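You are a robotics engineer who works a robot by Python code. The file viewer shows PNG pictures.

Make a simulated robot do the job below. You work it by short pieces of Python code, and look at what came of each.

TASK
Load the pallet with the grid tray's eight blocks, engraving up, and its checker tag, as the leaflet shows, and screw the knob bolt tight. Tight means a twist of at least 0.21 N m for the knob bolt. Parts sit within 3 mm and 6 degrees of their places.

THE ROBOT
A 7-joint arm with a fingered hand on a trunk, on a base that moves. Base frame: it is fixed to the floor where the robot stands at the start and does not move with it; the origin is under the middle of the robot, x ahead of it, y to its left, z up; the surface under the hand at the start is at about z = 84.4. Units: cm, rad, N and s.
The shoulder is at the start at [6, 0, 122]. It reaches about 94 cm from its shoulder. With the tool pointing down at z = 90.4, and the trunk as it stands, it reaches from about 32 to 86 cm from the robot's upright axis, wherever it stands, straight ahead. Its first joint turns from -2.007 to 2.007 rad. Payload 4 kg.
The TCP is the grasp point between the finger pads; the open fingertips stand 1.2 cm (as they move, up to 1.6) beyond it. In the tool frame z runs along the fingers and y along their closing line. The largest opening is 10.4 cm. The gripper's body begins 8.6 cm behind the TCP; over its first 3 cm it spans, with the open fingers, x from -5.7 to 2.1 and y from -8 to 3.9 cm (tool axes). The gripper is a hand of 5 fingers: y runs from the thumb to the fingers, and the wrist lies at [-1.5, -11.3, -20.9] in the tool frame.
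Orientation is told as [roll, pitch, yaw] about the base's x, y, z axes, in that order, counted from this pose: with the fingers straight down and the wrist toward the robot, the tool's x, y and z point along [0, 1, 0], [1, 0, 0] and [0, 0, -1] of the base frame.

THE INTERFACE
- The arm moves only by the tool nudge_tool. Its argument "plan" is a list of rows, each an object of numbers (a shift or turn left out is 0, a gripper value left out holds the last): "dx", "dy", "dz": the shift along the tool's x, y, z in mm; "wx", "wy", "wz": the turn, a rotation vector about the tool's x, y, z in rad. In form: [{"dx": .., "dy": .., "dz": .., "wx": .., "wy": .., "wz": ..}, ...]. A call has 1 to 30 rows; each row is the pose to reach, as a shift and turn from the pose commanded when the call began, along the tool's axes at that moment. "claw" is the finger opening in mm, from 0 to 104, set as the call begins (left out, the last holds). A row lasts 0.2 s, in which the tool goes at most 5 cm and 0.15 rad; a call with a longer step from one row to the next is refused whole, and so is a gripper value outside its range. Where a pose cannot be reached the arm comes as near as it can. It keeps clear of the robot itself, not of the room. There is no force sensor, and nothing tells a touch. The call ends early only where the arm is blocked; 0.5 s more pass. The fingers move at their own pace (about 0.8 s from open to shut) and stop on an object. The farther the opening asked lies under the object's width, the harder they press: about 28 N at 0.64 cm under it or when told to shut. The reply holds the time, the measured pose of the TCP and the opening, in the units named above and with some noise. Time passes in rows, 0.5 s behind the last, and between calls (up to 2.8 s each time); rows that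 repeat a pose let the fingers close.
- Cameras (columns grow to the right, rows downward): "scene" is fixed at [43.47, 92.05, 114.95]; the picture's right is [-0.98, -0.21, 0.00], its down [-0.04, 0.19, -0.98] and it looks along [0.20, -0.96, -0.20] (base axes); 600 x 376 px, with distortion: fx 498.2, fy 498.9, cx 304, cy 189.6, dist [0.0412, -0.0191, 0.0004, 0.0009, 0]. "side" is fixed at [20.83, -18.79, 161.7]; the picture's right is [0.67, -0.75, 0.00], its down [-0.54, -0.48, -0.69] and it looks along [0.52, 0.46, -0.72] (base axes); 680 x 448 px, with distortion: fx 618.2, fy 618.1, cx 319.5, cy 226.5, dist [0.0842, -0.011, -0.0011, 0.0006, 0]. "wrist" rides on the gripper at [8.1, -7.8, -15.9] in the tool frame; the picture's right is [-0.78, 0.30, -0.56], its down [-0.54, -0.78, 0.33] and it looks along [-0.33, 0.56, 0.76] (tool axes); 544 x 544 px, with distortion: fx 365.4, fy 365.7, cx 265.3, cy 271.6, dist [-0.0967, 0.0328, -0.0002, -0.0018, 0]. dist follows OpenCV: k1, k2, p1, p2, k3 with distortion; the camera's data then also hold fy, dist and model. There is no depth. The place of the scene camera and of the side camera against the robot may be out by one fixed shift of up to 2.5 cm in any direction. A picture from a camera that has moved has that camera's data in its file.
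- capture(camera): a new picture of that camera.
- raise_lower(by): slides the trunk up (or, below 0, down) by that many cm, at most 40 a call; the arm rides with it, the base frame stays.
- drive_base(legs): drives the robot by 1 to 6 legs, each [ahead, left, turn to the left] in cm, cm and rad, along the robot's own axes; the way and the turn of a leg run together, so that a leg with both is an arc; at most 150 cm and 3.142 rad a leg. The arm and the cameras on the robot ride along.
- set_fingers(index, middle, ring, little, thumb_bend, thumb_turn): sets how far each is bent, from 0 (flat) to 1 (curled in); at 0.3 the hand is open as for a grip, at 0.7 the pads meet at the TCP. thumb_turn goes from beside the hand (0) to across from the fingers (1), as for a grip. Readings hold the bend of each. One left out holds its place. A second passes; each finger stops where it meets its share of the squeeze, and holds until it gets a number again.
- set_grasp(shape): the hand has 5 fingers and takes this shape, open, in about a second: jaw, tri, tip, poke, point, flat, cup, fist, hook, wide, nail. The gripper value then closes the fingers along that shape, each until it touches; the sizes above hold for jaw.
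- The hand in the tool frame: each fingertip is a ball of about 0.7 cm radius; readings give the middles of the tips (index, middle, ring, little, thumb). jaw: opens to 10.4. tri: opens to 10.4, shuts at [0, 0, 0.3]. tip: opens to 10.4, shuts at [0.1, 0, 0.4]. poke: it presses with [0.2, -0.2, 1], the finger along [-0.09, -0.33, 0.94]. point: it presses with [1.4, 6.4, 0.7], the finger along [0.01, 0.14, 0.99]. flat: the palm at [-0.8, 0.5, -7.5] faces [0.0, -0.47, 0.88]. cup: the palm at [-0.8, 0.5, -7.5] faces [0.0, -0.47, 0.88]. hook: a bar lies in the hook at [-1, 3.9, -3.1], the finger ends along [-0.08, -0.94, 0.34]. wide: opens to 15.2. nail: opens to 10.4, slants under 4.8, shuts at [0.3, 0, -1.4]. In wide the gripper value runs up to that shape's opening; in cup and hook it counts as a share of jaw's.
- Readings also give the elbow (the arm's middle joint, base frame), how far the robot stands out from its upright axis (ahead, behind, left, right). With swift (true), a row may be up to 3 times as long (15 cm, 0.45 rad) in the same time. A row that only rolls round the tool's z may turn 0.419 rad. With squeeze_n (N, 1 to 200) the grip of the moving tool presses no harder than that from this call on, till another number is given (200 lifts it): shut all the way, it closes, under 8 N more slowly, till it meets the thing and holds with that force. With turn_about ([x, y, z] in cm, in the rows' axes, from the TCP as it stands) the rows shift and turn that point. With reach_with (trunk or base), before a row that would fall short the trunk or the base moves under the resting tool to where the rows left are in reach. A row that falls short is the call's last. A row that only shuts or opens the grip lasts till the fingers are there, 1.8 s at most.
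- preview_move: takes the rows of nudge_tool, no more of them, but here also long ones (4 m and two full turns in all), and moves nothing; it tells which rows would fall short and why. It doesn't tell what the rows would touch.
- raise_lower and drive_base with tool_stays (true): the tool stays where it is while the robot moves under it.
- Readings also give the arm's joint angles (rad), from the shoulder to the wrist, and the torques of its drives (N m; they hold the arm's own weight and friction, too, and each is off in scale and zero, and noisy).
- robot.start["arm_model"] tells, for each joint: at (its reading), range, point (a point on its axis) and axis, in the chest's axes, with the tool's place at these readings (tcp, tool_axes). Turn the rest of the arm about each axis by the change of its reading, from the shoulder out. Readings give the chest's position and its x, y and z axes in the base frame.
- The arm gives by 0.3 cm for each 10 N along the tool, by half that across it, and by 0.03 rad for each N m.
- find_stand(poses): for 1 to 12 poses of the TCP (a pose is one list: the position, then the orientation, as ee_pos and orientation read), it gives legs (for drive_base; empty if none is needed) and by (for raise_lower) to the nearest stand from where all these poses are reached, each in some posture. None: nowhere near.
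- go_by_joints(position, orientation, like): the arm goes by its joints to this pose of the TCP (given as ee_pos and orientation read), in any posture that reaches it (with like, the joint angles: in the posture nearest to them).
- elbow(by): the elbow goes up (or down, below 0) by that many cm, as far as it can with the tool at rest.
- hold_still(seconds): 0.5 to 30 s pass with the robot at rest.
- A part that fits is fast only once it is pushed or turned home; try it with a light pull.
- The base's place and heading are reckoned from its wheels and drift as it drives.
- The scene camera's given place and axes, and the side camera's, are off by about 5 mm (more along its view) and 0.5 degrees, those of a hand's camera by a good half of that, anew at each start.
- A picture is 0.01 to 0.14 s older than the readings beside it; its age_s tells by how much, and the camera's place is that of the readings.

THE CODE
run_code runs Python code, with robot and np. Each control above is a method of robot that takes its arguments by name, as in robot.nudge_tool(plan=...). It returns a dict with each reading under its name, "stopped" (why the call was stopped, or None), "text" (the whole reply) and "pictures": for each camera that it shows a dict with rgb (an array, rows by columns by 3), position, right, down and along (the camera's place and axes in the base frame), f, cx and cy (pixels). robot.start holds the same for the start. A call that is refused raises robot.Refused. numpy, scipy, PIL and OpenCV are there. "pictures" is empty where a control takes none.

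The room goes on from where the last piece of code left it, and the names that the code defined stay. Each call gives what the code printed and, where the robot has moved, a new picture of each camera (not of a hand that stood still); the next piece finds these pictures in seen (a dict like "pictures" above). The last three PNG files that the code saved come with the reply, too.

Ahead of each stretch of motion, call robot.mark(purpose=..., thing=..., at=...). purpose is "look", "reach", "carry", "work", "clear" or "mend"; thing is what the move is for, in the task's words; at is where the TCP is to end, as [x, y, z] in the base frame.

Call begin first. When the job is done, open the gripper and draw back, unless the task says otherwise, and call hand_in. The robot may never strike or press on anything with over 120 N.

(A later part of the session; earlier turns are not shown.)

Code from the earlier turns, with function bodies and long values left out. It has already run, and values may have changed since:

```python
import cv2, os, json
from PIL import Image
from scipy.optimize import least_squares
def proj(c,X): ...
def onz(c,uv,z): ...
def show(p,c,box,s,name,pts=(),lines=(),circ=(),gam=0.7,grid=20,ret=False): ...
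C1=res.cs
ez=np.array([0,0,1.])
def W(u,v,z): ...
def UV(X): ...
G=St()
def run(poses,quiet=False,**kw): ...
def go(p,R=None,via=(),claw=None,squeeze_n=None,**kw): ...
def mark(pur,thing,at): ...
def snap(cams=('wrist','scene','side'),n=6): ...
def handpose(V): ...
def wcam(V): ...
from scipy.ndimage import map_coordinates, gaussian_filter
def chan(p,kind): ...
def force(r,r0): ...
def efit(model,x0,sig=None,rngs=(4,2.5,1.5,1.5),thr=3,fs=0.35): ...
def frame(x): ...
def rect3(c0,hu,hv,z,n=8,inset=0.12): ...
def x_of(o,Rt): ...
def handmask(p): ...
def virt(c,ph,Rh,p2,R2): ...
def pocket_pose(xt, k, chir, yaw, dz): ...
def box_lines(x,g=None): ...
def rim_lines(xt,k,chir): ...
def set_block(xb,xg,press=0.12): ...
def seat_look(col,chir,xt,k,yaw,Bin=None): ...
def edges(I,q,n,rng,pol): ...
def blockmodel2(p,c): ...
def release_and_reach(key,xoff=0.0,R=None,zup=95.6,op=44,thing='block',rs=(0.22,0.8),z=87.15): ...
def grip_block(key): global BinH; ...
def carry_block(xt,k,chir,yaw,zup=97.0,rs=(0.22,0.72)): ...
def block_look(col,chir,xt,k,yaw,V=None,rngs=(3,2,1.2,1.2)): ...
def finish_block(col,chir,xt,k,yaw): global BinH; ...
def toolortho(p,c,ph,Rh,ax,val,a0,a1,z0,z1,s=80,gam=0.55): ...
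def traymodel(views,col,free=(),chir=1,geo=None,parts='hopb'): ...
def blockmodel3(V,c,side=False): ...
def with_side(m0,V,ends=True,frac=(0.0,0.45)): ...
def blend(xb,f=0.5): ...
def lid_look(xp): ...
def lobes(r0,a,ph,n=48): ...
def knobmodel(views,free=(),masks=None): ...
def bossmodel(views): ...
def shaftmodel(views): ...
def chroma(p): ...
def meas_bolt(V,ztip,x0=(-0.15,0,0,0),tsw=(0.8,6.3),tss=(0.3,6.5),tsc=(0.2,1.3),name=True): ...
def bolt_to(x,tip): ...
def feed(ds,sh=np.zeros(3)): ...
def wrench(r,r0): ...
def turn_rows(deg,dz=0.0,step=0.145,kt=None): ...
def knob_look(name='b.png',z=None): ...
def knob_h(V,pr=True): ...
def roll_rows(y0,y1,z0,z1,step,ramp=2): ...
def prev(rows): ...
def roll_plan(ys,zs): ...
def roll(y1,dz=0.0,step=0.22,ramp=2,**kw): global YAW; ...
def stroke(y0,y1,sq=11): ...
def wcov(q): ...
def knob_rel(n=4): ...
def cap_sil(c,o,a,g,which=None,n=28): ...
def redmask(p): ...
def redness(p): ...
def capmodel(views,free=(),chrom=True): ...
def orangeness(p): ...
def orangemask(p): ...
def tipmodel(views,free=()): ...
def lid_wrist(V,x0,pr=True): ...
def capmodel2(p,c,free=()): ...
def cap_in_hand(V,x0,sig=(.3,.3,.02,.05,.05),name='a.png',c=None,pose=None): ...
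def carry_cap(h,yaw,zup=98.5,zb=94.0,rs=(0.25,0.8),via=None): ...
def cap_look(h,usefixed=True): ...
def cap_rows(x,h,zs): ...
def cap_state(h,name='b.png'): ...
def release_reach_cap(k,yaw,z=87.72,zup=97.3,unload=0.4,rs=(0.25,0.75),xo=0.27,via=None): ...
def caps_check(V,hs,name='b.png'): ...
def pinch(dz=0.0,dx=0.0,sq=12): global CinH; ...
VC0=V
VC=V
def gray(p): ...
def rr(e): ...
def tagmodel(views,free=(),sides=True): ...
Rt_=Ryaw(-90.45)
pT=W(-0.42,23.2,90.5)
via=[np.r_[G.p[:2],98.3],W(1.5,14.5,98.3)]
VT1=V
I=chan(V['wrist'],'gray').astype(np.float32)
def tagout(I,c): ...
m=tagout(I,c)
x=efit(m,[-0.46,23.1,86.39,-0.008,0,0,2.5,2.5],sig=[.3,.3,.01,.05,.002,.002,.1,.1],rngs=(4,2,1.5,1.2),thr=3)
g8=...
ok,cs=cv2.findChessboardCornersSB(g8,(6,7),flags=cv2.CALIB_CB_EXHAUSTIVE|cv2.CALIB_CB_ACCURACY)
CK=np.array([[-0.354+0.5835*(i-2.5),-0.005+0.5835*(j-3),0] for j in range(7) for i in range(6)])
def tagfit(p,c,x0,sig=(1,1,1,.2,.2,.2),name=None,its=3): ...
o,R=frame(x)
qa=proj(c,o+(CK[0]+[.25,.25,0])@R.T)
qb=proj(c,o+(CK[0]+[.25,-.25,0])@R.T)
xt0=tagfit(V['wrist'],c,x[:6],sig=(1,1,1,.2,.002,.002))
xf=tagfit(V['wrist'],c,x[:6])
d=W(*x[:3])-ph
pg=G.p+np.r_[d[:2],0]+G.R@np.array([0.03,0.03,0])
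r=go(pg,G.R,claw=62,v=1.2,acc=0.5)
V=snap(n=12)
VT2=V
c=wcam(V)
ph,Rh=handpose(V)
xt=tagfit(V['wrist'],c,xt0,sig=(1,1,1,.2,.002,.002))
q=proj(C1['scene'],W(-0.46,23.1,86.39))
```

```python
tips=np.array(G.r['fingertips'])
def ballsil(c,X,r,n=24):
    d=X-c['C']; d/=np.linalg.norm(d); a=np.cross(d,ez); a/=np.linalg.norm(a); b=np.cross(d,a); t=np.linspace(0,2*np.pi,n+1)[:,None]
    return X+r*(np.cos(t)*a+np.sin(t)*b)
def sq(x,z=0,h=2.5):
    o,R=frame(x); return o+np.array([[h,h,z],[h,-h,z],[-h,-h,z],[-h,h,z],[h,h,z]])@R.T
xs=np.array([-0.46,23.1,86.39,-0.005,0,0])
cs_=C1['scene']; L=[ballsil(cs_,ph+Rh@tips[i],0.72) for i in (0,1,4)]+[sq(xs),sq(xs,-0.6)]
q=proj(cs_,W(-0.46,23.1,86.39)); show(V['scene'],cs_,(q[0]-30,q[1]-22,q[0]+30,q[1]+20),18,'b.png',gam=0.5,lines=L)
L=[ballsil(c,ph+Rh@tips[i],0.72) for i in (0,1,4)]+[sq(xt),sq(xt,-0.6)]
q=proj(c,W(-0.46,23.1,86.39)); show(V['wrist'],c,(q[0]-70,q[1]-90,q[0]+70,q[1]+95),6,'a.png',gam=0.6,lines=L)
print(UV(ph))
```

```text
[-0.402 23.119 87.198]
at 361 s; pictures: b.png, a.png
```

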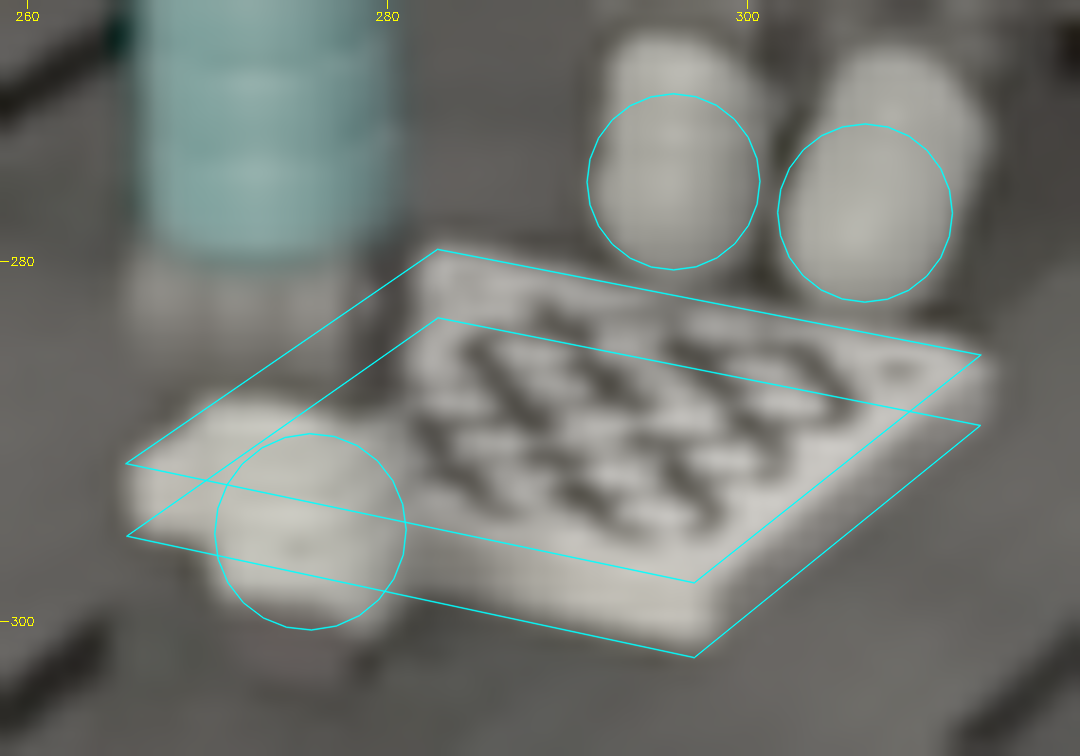

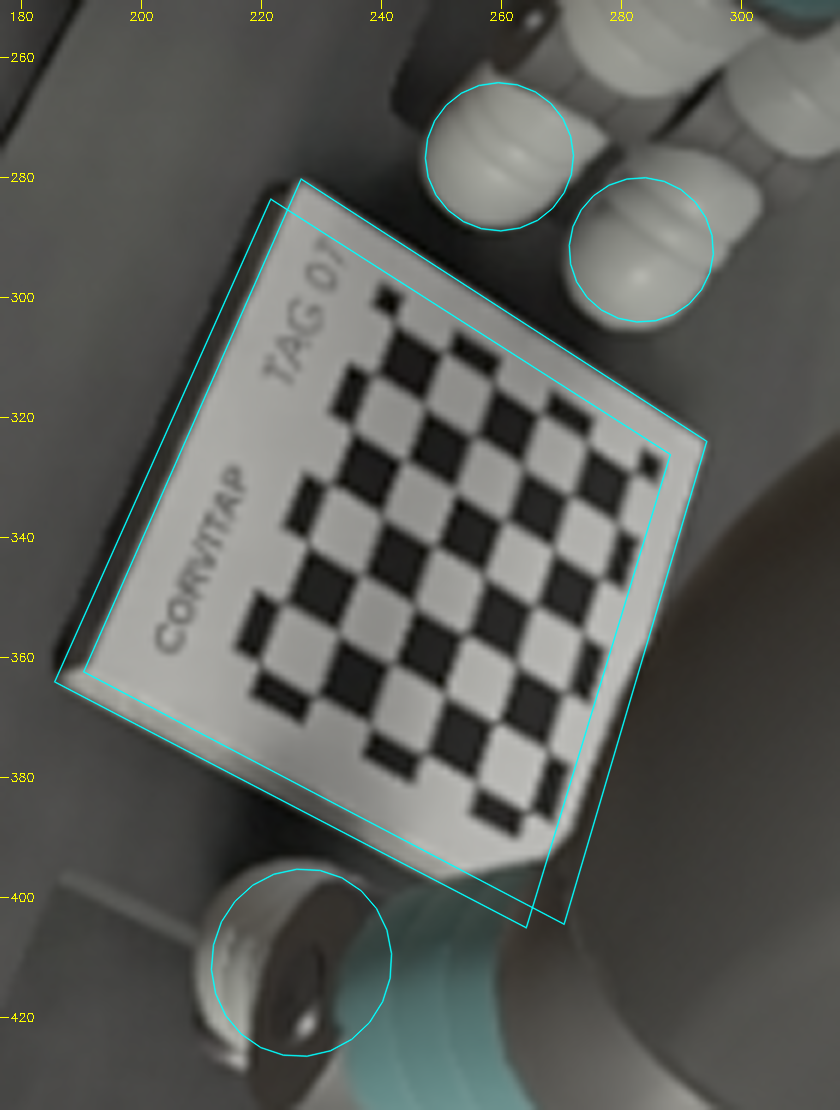

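```python
r0=G.r
p=G.p+[0,0,-0.24]
r=run([(p,G.R)]*5,claw=0,squeeze_n=10); print(r['fingertips'],force(r,r0)[0])
def tag_in_hand(V,x0):
    c=wcam(V); ph,Rh=handpose(V); x=tagfit(V['wrist'],c,x0); o,R=frame(x)
    print('tag',x,tagfit.info,'in tool',Rh.T@(o-ph),'TCP',UV(ph)); return x,(Rh.T@(o-ph),Rh.T@R)
V=snap(n=10); VT3=V; xt,TgH=tag_in_hand(V,xt); c=wcam(V); ph,Rh=handpose(V); tips=np.array(r['fingertips'])
L=[ballsil(c,ph+Rh@tips[i],0.72) for i in (0,1,4)]+[sq(xt),sq(xt,-0.6)]
q=proj(c,W(-0.46,23.1,86.39)); show(V['wrist'],c,(q[0]-70,q[1]-90,q[0]+70,q[1]+95),6,'a.png',gam=0.6,lines=L)
q=proj(cs_,W(-0.46,23.1,86.39)); show(V['scene'],cs_,(q[0]-30,q[1]-22,q[0]+30,q[1]+20),18,'b.png',gam=0.5,lines=[sq(xs),sq(xs,-0.6)])
```

```text
t 362.2 cmd [-0.373 23.181 86.81 ] err(uvz) [ 0.02  -0.08   0.363] rot [-0.004 -0.005  0.004] w 5.39 
[[0.95, 3.68, 0.48], [-0.93, 3.1, 0.26], [-2.46, -0.73, -5.44], [-3.57, -0.71, -6.13], [0.0, -3.51, 0.36]] [-1.962 -0.367 -2.779]
tag [-0.397 23.139 86.528 -0.001 -0.005  0.006] (41, 0.085) in tool [-0.047 -0.04   0.645] TCP [-0.353 23.101 87.173]
at 362 s; pictures: scene, wrist, side, a.png, b.png
```

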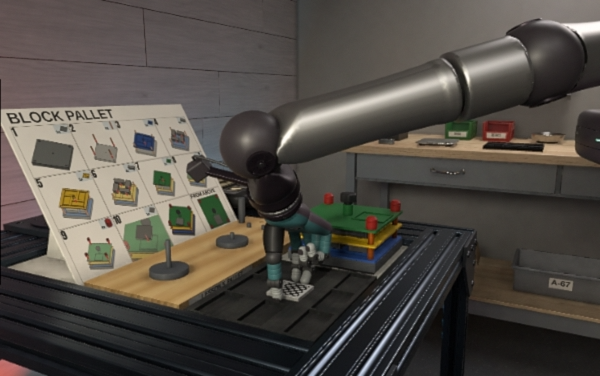

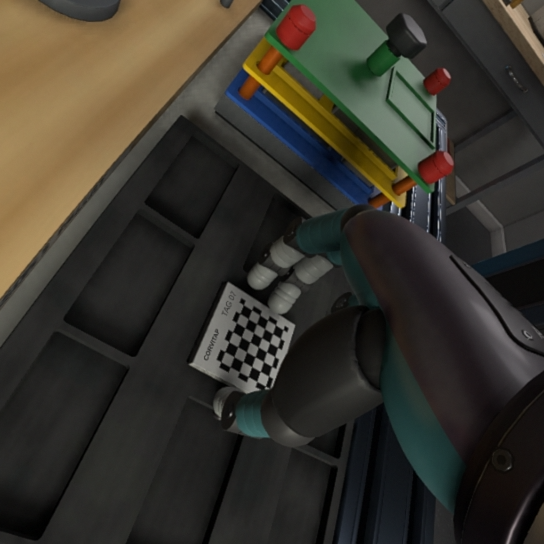

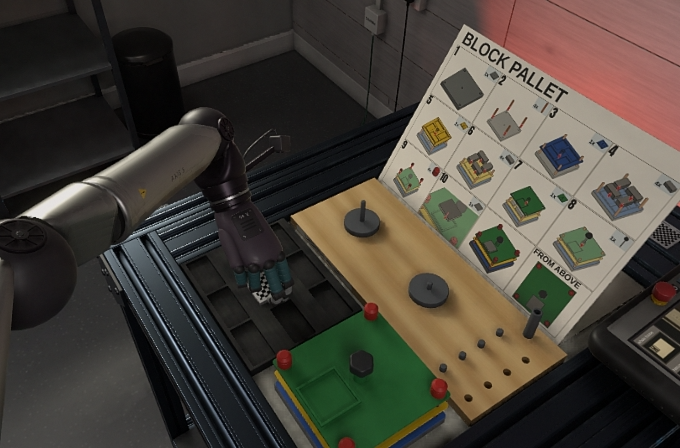

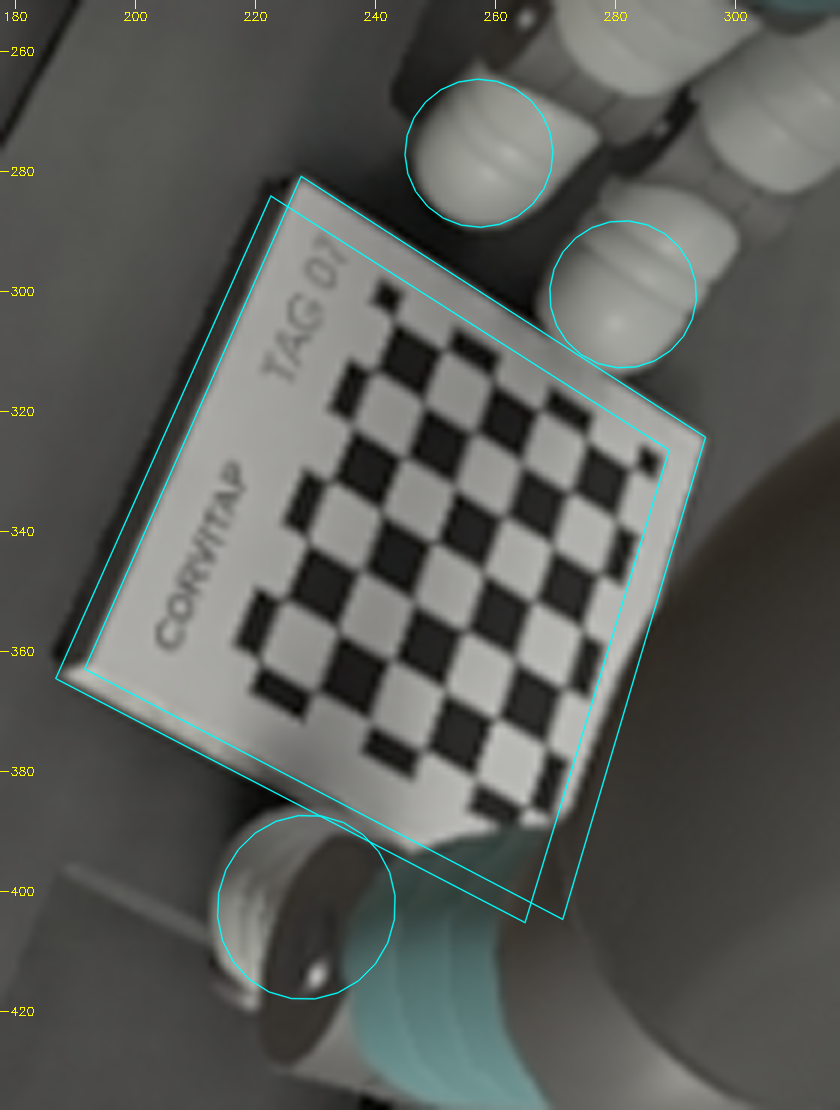

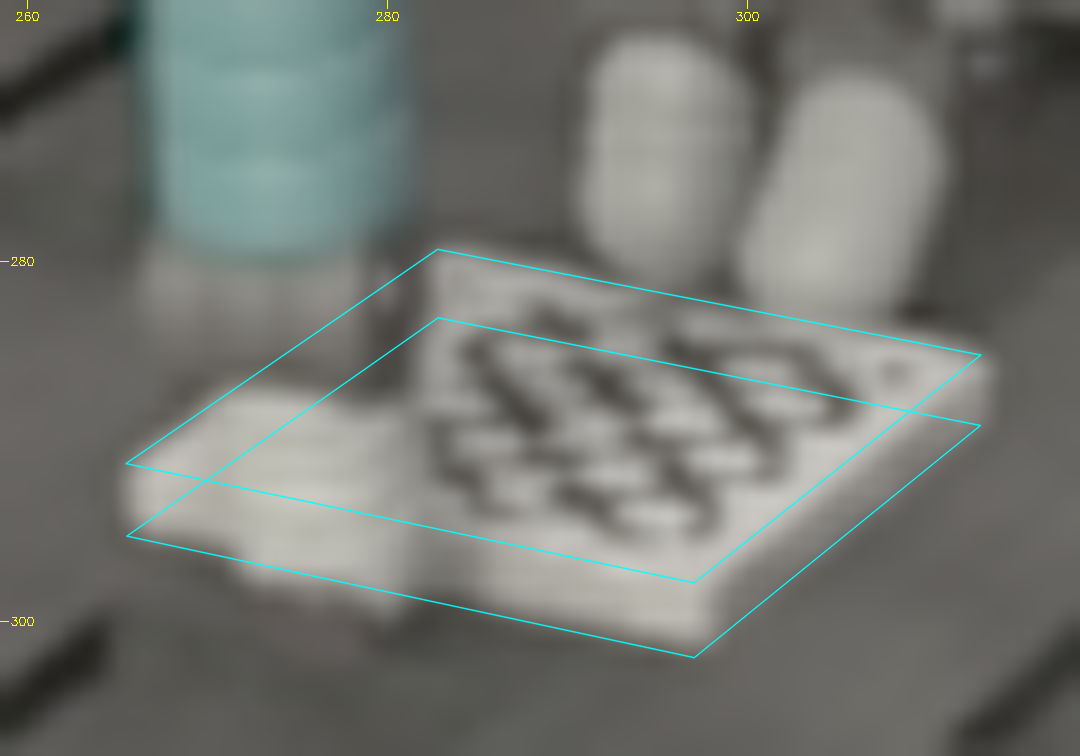

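```python
def intool(px,ztool,c=c,ph=ph,Rh=Rh):
    z=(ph+Rh@np.array([0,0,ztool]))[2]; return np.round(Rh.T@(onz(c,np.array(px,float),z)-ph),2)
for px in [(188,397),(200,402),(212,407.5),(242.5,268),(245,271)]: print(px,intool(px,1.25))
V=snap(n=30); VT4=V
show(V['wrist'],c,(225,235,320,325),11,'a.png',gam=0.4)
show(V['wrist'],c,(195,370,270,440),14,'c.png',gam=0.4)
q=proj(cs_,W(-0.46,23.1,86.39)); show(V['scene'],cs_,(q[0]-32,q[1]-26,q[0]+32,q[1]+24),16,'b.png',gam=0.4)
rs=[robot.capture(camera='side') for i in range(12)]; print(np.round(np.mean([a['fingertips'] for a in rs],0),2), rs[0]['bend'])
```

```text
(188, 397) [ 1.72 -3.92  1.25]
(200, 402) [ 1.05 -3.88  1.25]
(212, 407.5) [ 0.34 -3.87  1.24]
(242.5, 268) [1.73 4.17 1.27]
(245, 271) [1.51 4.09 1.27]
Traceback (most recent call last):
  File "code165", line 8, in <module>
    rs=[robot.capture(camera='side') for i in range(12)]; print(np.round(np.mean([a['fingertips'] for a in rs],0),2), rs[0]['bend'])
                                                                                  ~^^^^^^^^^^^^^^
KeyError: 'fingertips'
at 362 s; pictures: a.png, c.png, b.png
```

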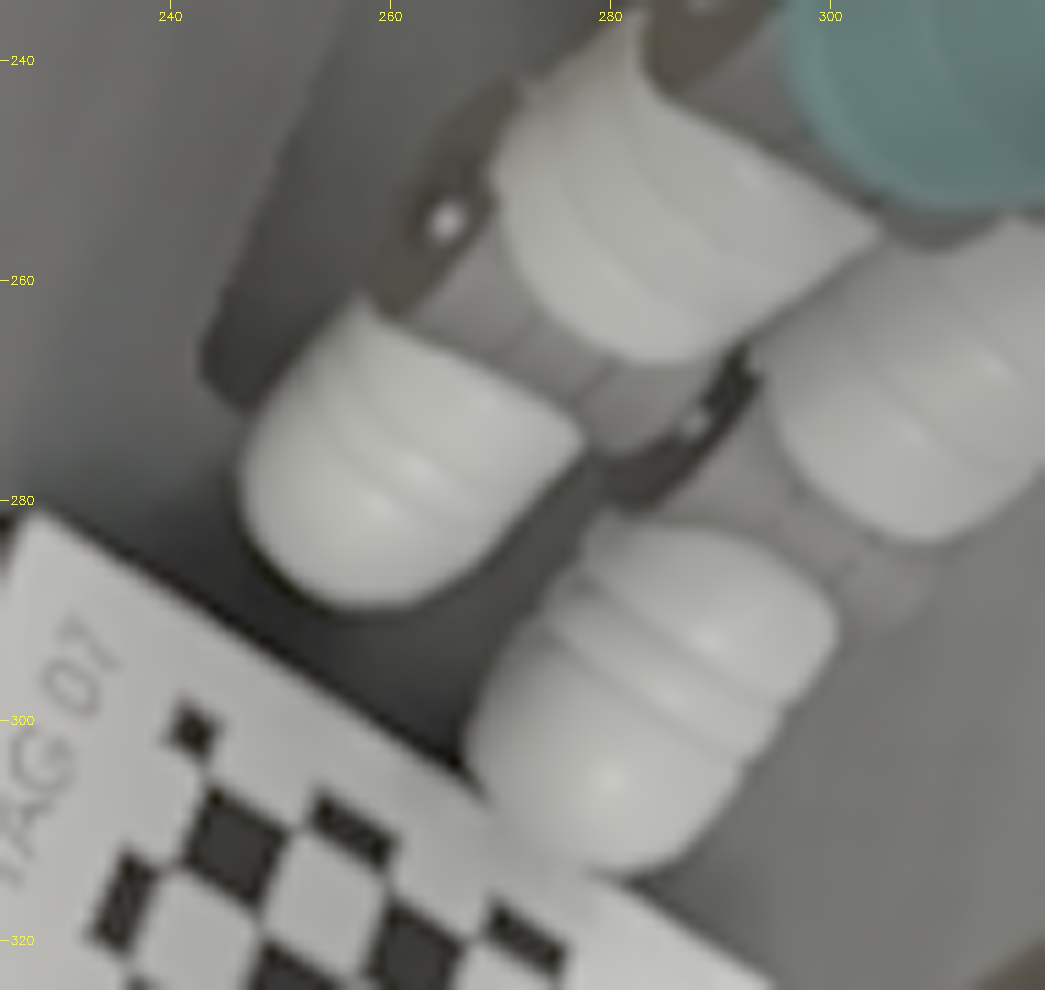

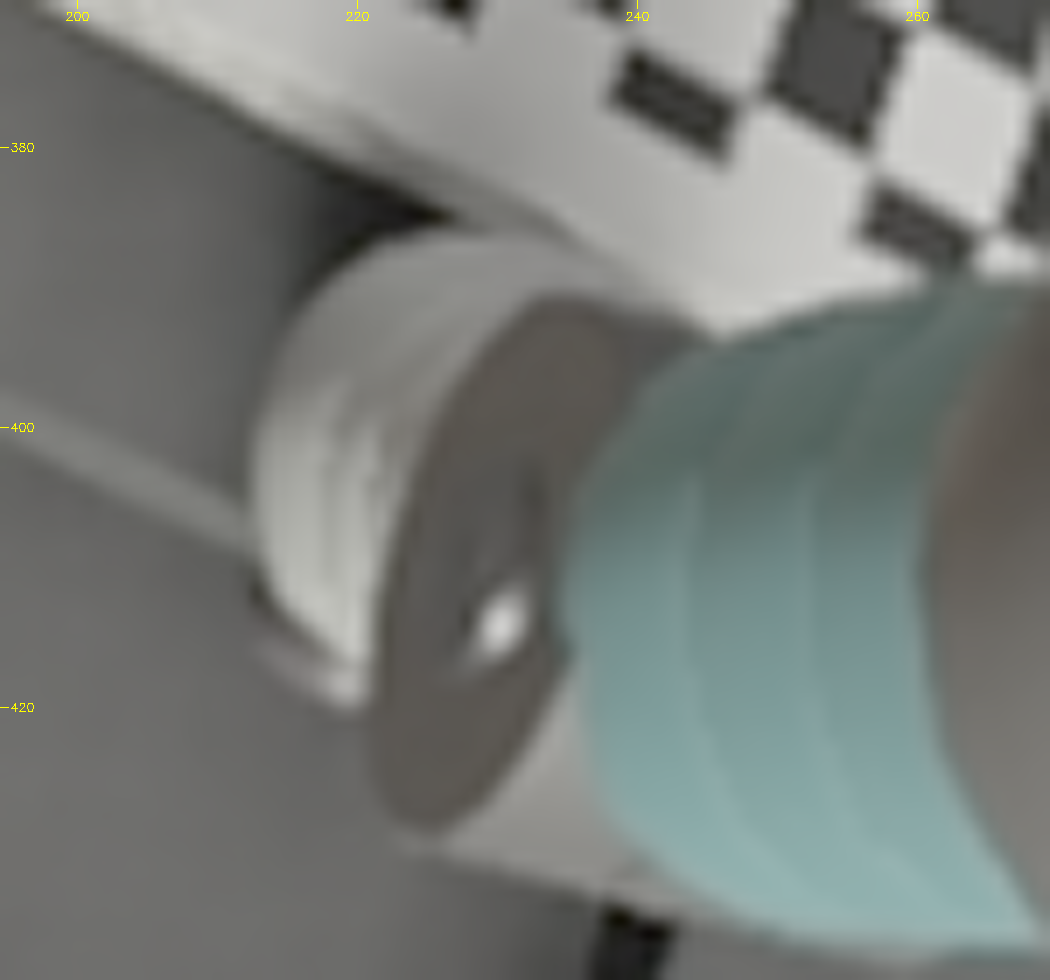

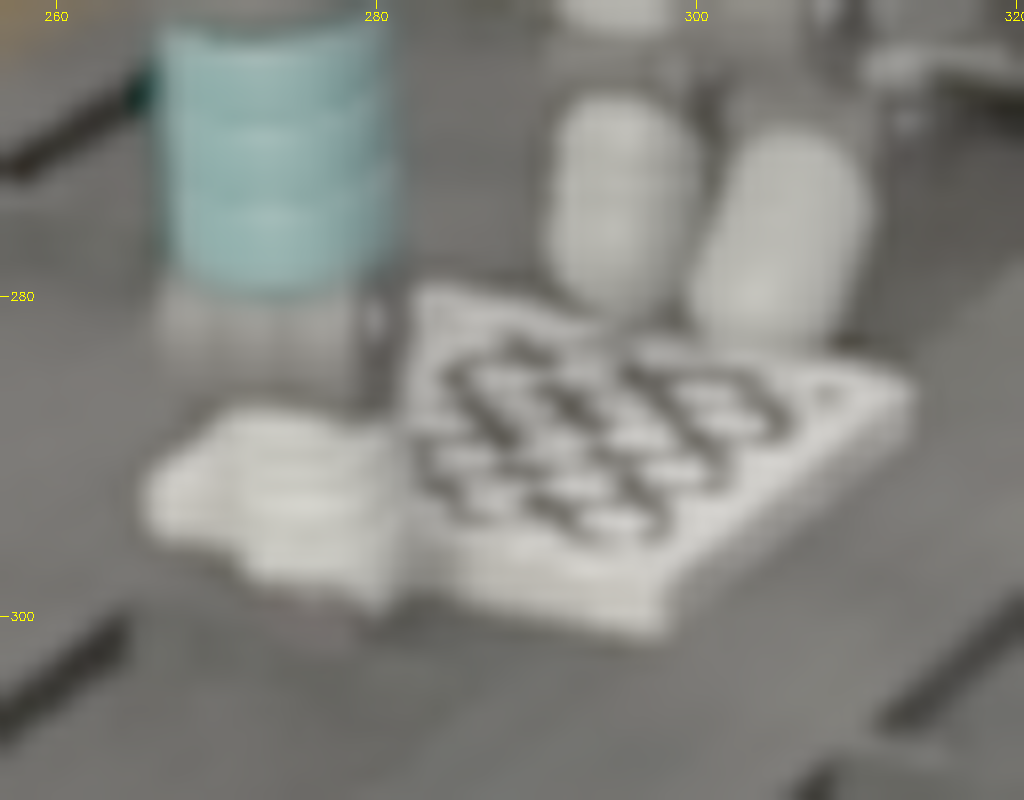

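```python
p0=G.p.copy()+G.R@np.array([-0.02,0.03,0])
def at(z): return (np.r_[p0[:2],z],G.R)
mark('mend','checker tag',at(87.1)[0])
r=run([at(87.35),at(87.55),at(87.55),at(87.5),at(87.25),at(87.08)],claw=53,squeeze_n=10); print(r['fingertips'],force(r,r0)[0])
V=snap(n=10); VT5=V; xt,TgH=tag_in_hand(V,xt); c=wcam(V); ph,Rh=handpose(V); tips=np.array(r['fingertips'])
def tagpics(V,x,r,xs=xs):
    c=wcam(V); ph,Rh=handpose(V); tips=np.array(r['fingertips'])
    L=[ballsil(c,ph+Rh@tips[i],0.72) for i in (0,1,4)]+[sq(x),sq(x,-0.6)]
    q=proj(c,W(*x[:3])); show(V['wrist'],c,(q[0]-70,q[1]-90,q[0]+70,q[1]+95),5,'a.png',gam=0.5,lines=L)
    q=proj(cs_,W(*x[:3])); show(V['scene'],cs_,(q[0]-30,q[1]-22,q[0]+30,q[1]+20),15,'b.png',gam=0.5)
tagpics(V,xt,r)
```

```text
t 363.7 cmd [-0.393 23.151 87.08 ] err(uvz) [-0.091 -0.257  0.131] rot [-0.004 -0.005  0.002] w 5.34 
[[0.87, 3.35, 0.4], [-0.92, 3.43, 0.4], [-2.46, -0.73, -5.44], [-3.57, -0.71, -6.13], [-0.02, -3.42, 0.29]] [-0.669  0.964  0.635]
tag [-0.408 23.051 86.495 -0.003 -0.004  0.005] (40, 0.086) in tool [ 0.071 -0.16   0.716] TCP [-0.484 22.894 87.211]
at 364 s; pictures: scene, wrist, side, a.png, b.png
```

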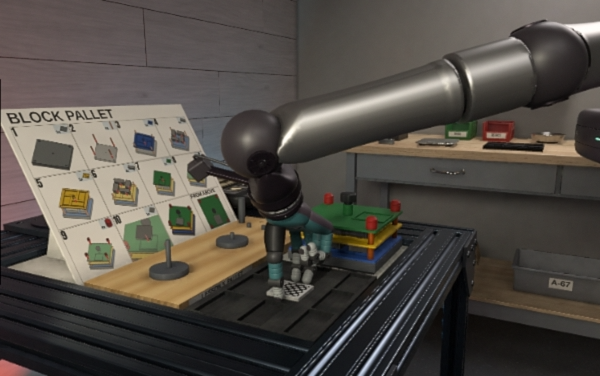

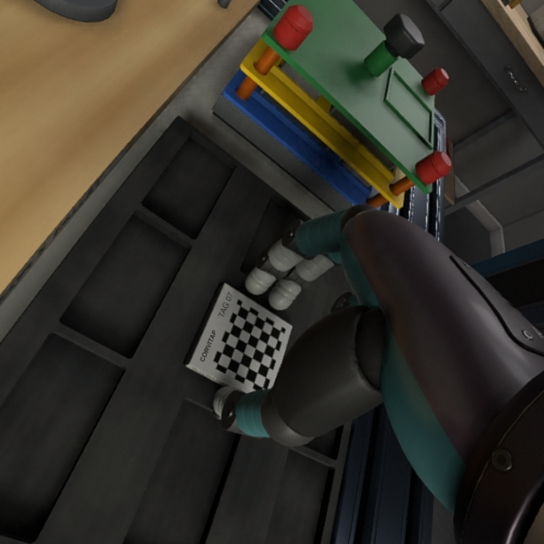

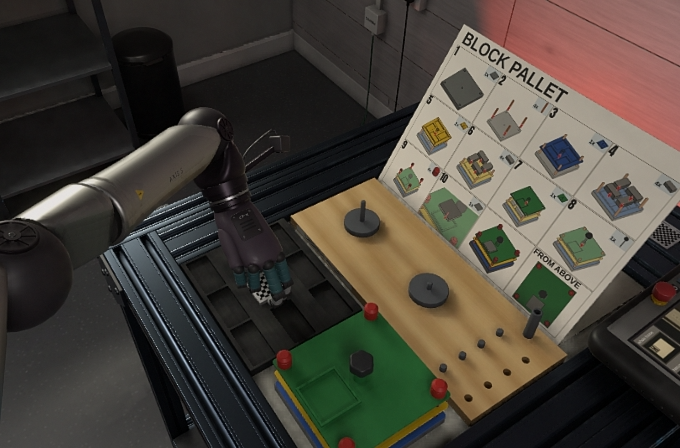

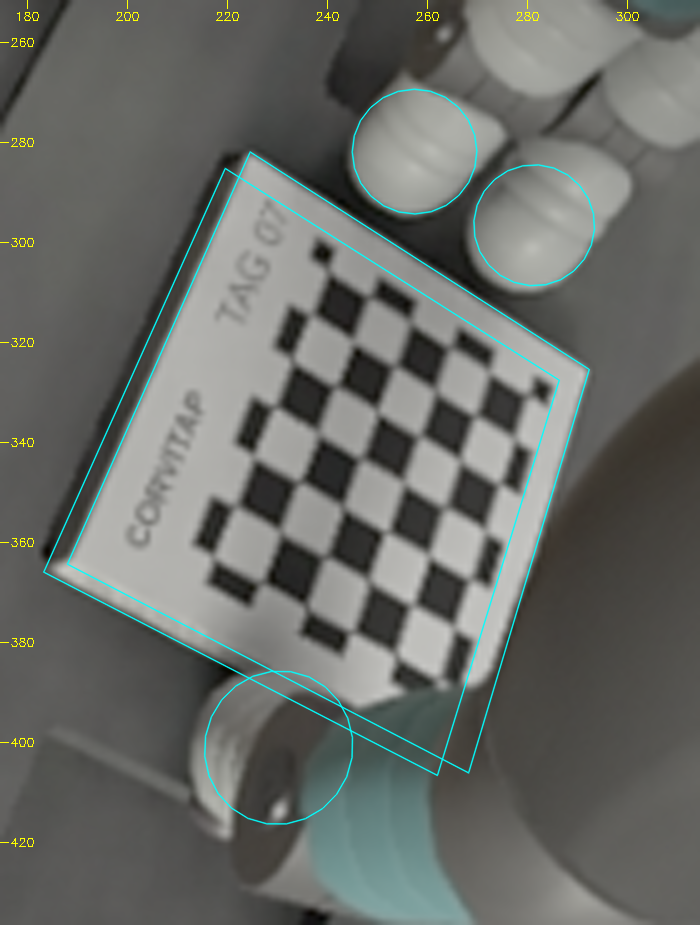

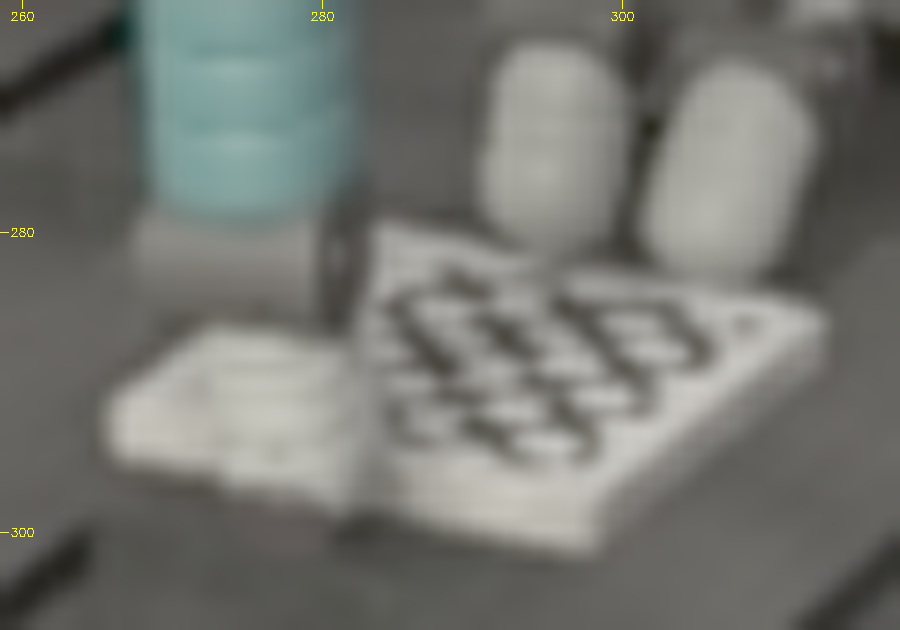

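```python
mark('reach','checker tag',at(86.9)[0])
p0=p0+G.R@np.array([0.03,-0.06,0])
r=run([at(86.92),at(86.9),at(86.9),at(86.9),at(86.9)],claw=0,squeeze_n=6); print(r['fingertips'],force(r,r0)[0])
V=snap(n=10); VT6=V; xt,TgH=tag_in_hand(V,xt); tagpics(V,xt,r)
```

```text
t 365.2 cmd [-0.363 23.21  86.9  ] err(uvz) [-0.044  0.011  0.307] rot [-0.002 -0.005  0.003] w 4.28 
[[0.84, 2.89, 0.45], [-0.79, 2.92, 0.4], [-2.53, -0.69, -5.91], [-3.62, -0.75, -6.49], [0.02, -2.96, 0.25]] [-0.452  0.524 -3.593]
tag [-0.406 23.285 86.508 -0.001 -0.005  0.006] (38, 0.104) in tool [-0.004 -0.063  0.698] TCP [-0.406 23.222 87.207]
at 365 s; pictures: scene, wrist, side, a.png, b.png
```

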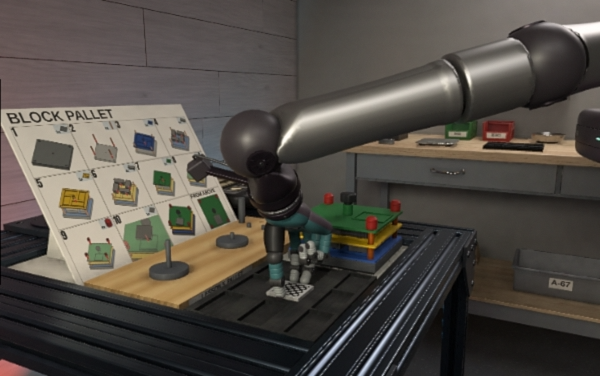

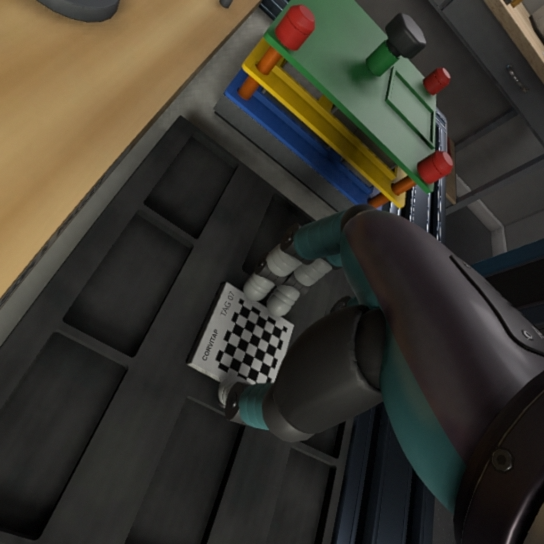

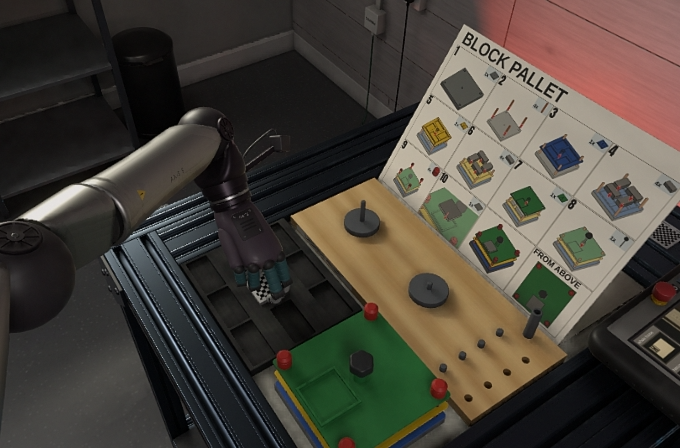

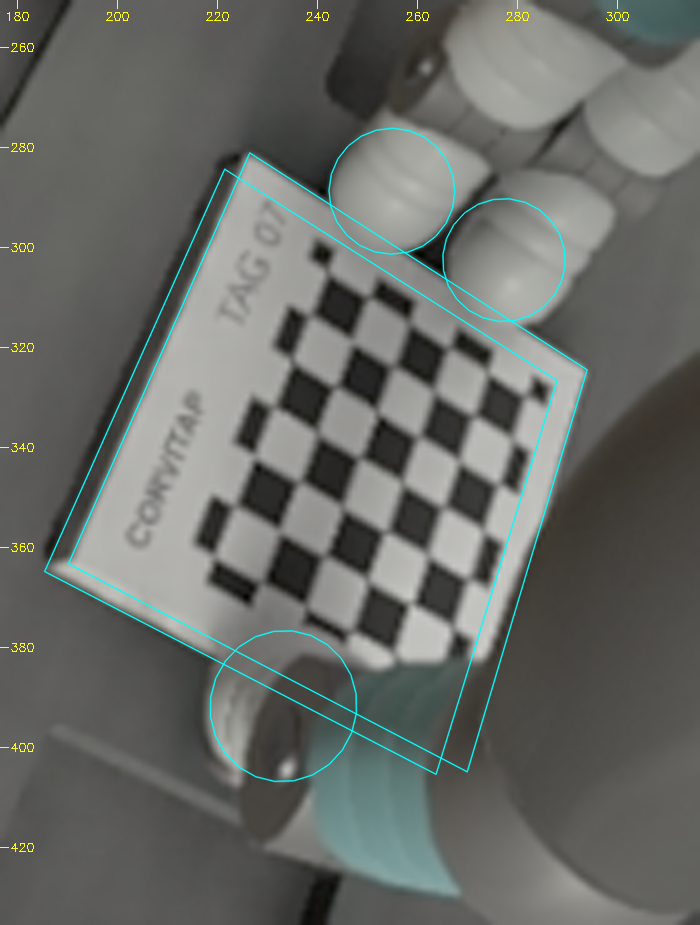

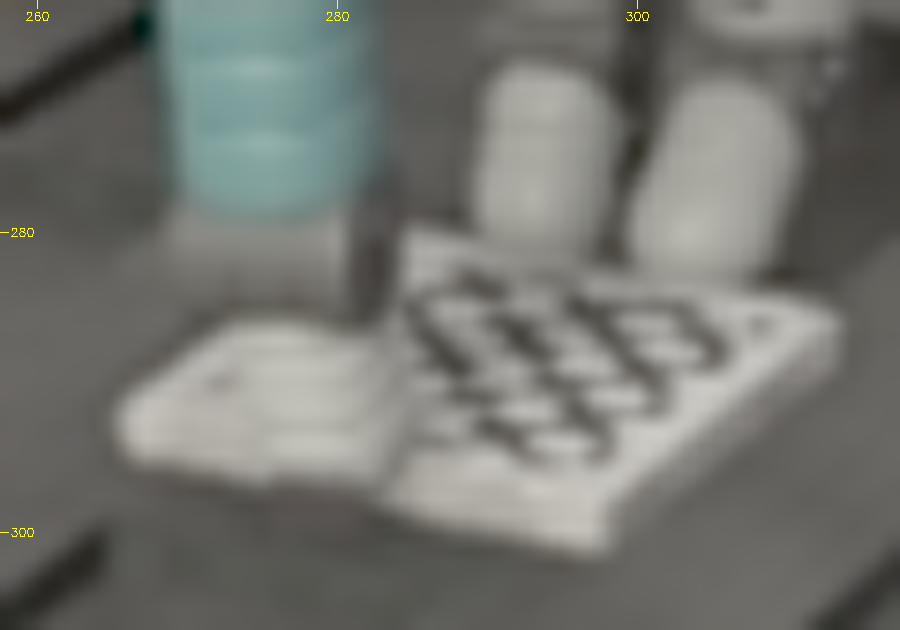

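```python
def tri2(obs):
    A=np.zeros((3,3)); b=np.zeros(3)
    for c_,px in obs:
        P1=onz(c_,np.array(px,float),80.0); d=P1-c_['C']; d/=np.linalg.norm(d); M=np.eye(3)-np.outer(d,d); A+=M; b+=M@c_['C']
    X=np.linalg.solve(A,b); return X,[np.round(proj(c_,X)-px,2) for c_,px in obs]
c4=wcam(VT4); p4,R4=handpose(VT4)
X,e=tri2([(c4,(212.5,415.5)),(cs_,(271,301))]); print('nail corner',UV(X),R4.T@(X-p4),e,'thumb centre [0,-3.51,0.36]')
V=snap(n=30); VT6=V
ims=[]
for Vx in (VT1,VT2,VT4,VT5,VT6):
    p_,R_=handpose(Vx); q=proj(cs_,p_+R_@np.array([0,-5.8 if Vx is VT1 else -3.5,0.3]))
    im=show(Vx['scene'],cs_,(q[0]-11,q[1]-12,q[0]+11,q[1]+13),14,None,gam=0.4,ret=True); ims.append(im[:336,:294]); print(UV(p_),q)
Image.fromarray(np.hstack(ims)).save('b.png')
ims=[]
for Vx in (VC,VC0):
    p_,R_=handpose(Vx); q=proj(cs_,p_)
    tp=[[0.2,1.13,0.38],[0.1,-1.62,0.31]]
    im=show(Vx['scene'],cs_,(q[0]-22,q[1]-20,q[0]+22,q[1]+14),16,None,gam=0.6,ret=True,lines=[ballsil(cs_,p_+R_@np.array(t),0.72) for t in tp]); ims.append(im[:520,:680])
Image.fromarray(ims[0]).save('a.png')
show(V['wrist'],wcam(V),(200,360,275,430),13,'c.png',gam=0.4)
```

```text
nail corner [ 0.007 27.409 86.117] [ 0.335 -4.313  1.046] [array([-1.92,  0.68]), array([ 0.63, -0.36])] thumb centre [0,-3.51,0.36]
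[-0.394 23.043 90.416] [268.313 276.649]
[-0.402 23.119 87.198] [276.993 293.738]
[-0.353 23.101 87.173] [276.738 293.744]
[-0.484 22.894 87.211] [278.274 293.096]
[-0.406 23.222 87.207] [276.618 293.839]
at 365 s; pictures: b.png, a.png, c.png
```

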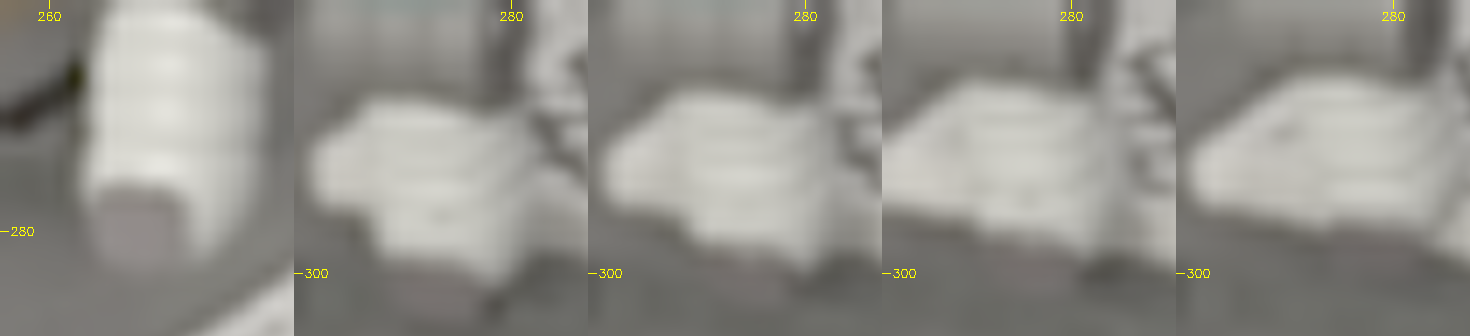

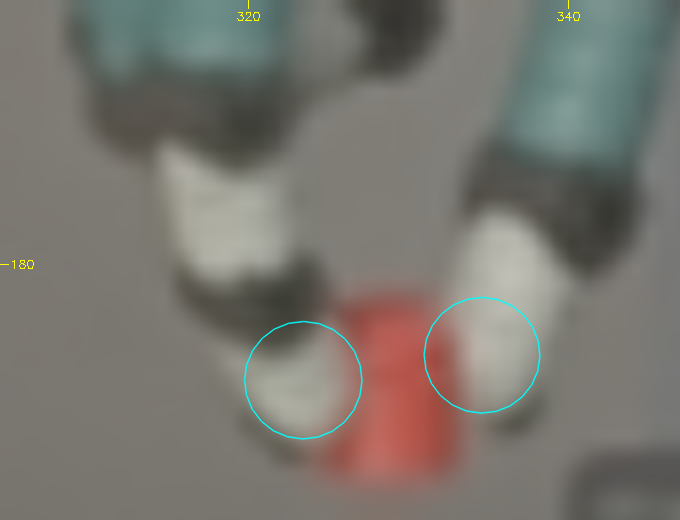

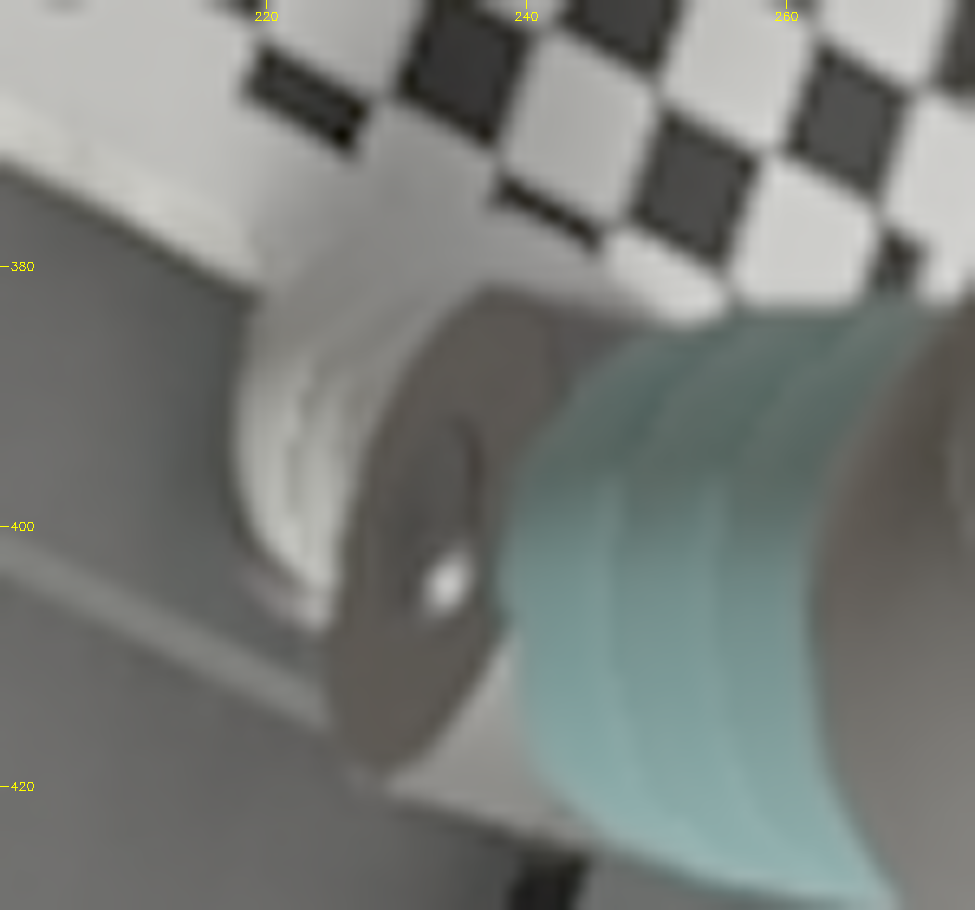

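```python
mark('carry','checker tag',W(-4.755,0.09,93.4))
r=run([at(87.2),at(87.6),at(88.0),at(88.3)]); print(r['fingertips'],force(r,r0)[0])
V=snap(n=6); xt2,TgH2=tag_in_hand(V,xt+[0,0,0,0,0,0]) if False else (None,None)
ph,Rh=handpose(V); xp=x_of(ph+Rh@TgH[0],Rh@TgH[1]); c=wcam(V)
xt2,TgH2=tag_in_hand(V,xp); tagpics(V,xt2,r)
```

```text
t 366.7 cmd [-0.363 23.21  88.3  ] err(uvz) [-0.021 -0.092 -0.03 ] rot [-0.003 -0.003  0.004] w 3.68 
[[0.84, 2.51, 0.27], [-0.88, 2.77, 0.5], [-2.57, -0.41, -6.59], [-3.76, -0.52, -6.98], [0.0, -2.31, 0.29]] [-1.274  0.537  5.102]
tag [-0.346 23.155 87.252 -0.002 -0.003  0.002] (30, 0.086) in tool [ 0.034 -0.039  1.018] TCP [-0.384 23.118 88.27 ]
at 367 s; pictures: scene, wrist, side, a.png, b.png
```

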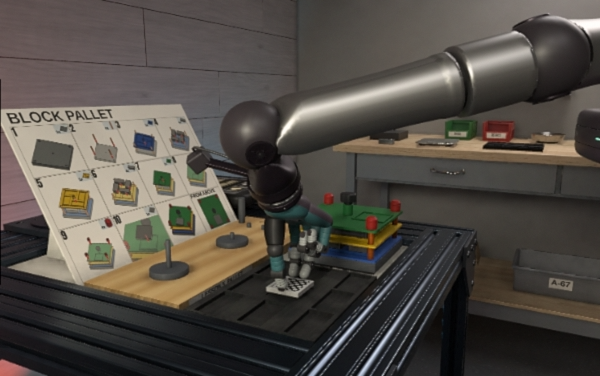

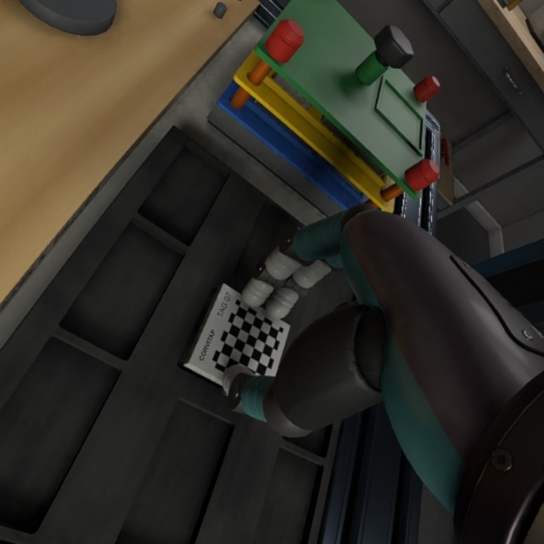

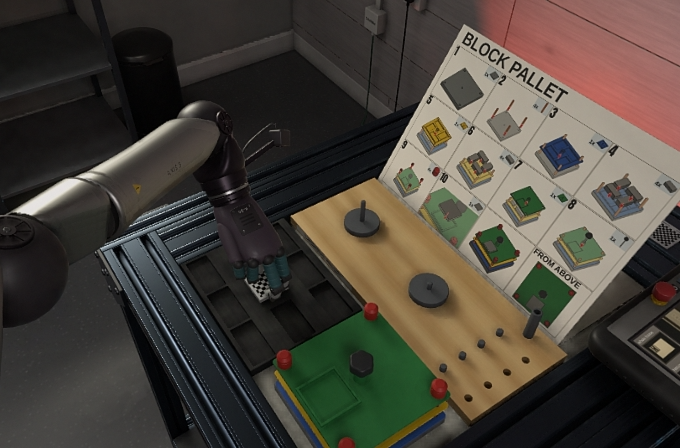

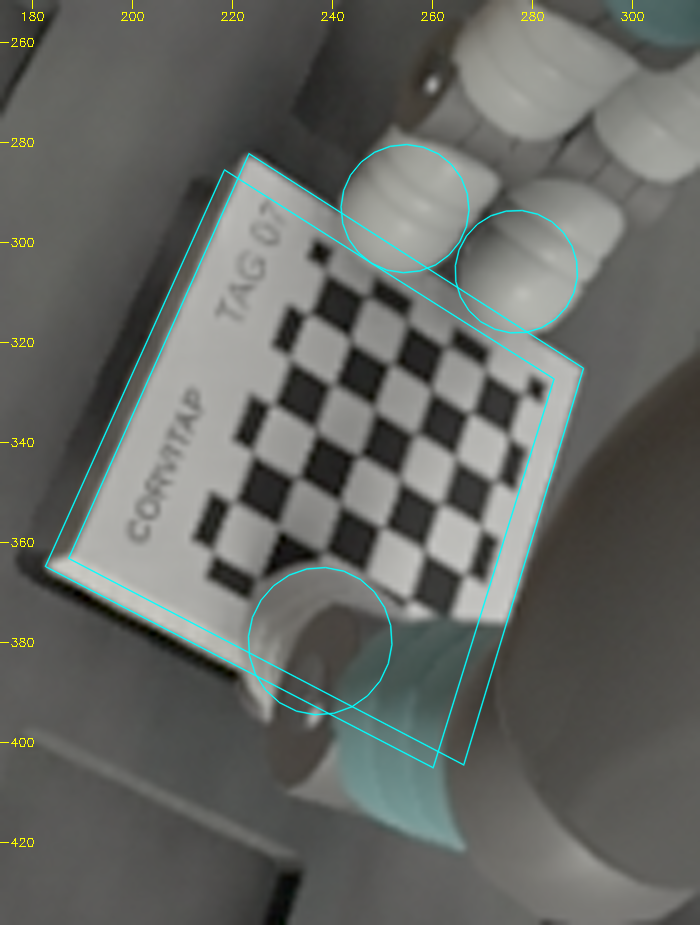

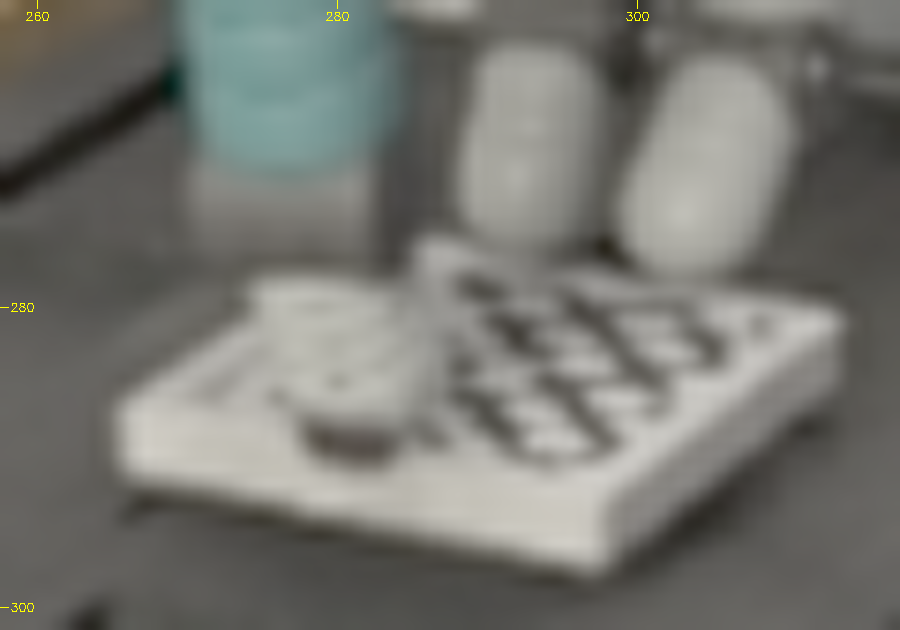

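```python
for i in range(3):
    V=snap(('wrist',),n=6); xx,T_=tag_in_hand(V,xt2)
r_=robot.capture(camera='wrist'); print({k:v for k,v in r_.items() if k!='pictures'})
V=snap(n=24)
ph,Rh=handpose(V); c=wcam(V)
q=proj(cs_,W(*xt2[:3])); show(V['scene'],cs_,(q[0]-30,q[1]-22,q[0]+30,q[1]+16),18,'b.png',gam=0.7)
q=proj(C1['side'],W(*xt2[:3])); show(V['side'],C1['side'],(q[0]-30,q[1]-25,q[0]+30,q[1]+25),18,'c.png',gam=0.6)
show(V['wrist'],c,(205,260,310,410),7,'a.png',gam=0.55)
```

```text
tag [-0.348 23.154 87.249 -0.002 -0.002  0.002] (30, 0.086) in tool [ 0.033 -0.038  1.021] TCP [-0.384 23.118 88.27 ]
tag [-0.347 23.154 87.25  -0.002 -0.002  0.002] (30, 0.086) in tool [ 0.033 -0.039  1.02 ] TCP [-0.384 23.118 88.27 ]
tag [-0.346 23.155 87.251 -0.002 -0.002  0.002] (30, 0.085) in tool [ 0.034 -0.039  1.019] TCP [-0.384 23.118 88.27 ]
{'stopped': None, 'text': 'taken', 'taken': ''}
at 367 s; pictures: b.png, c.png, a.png
```

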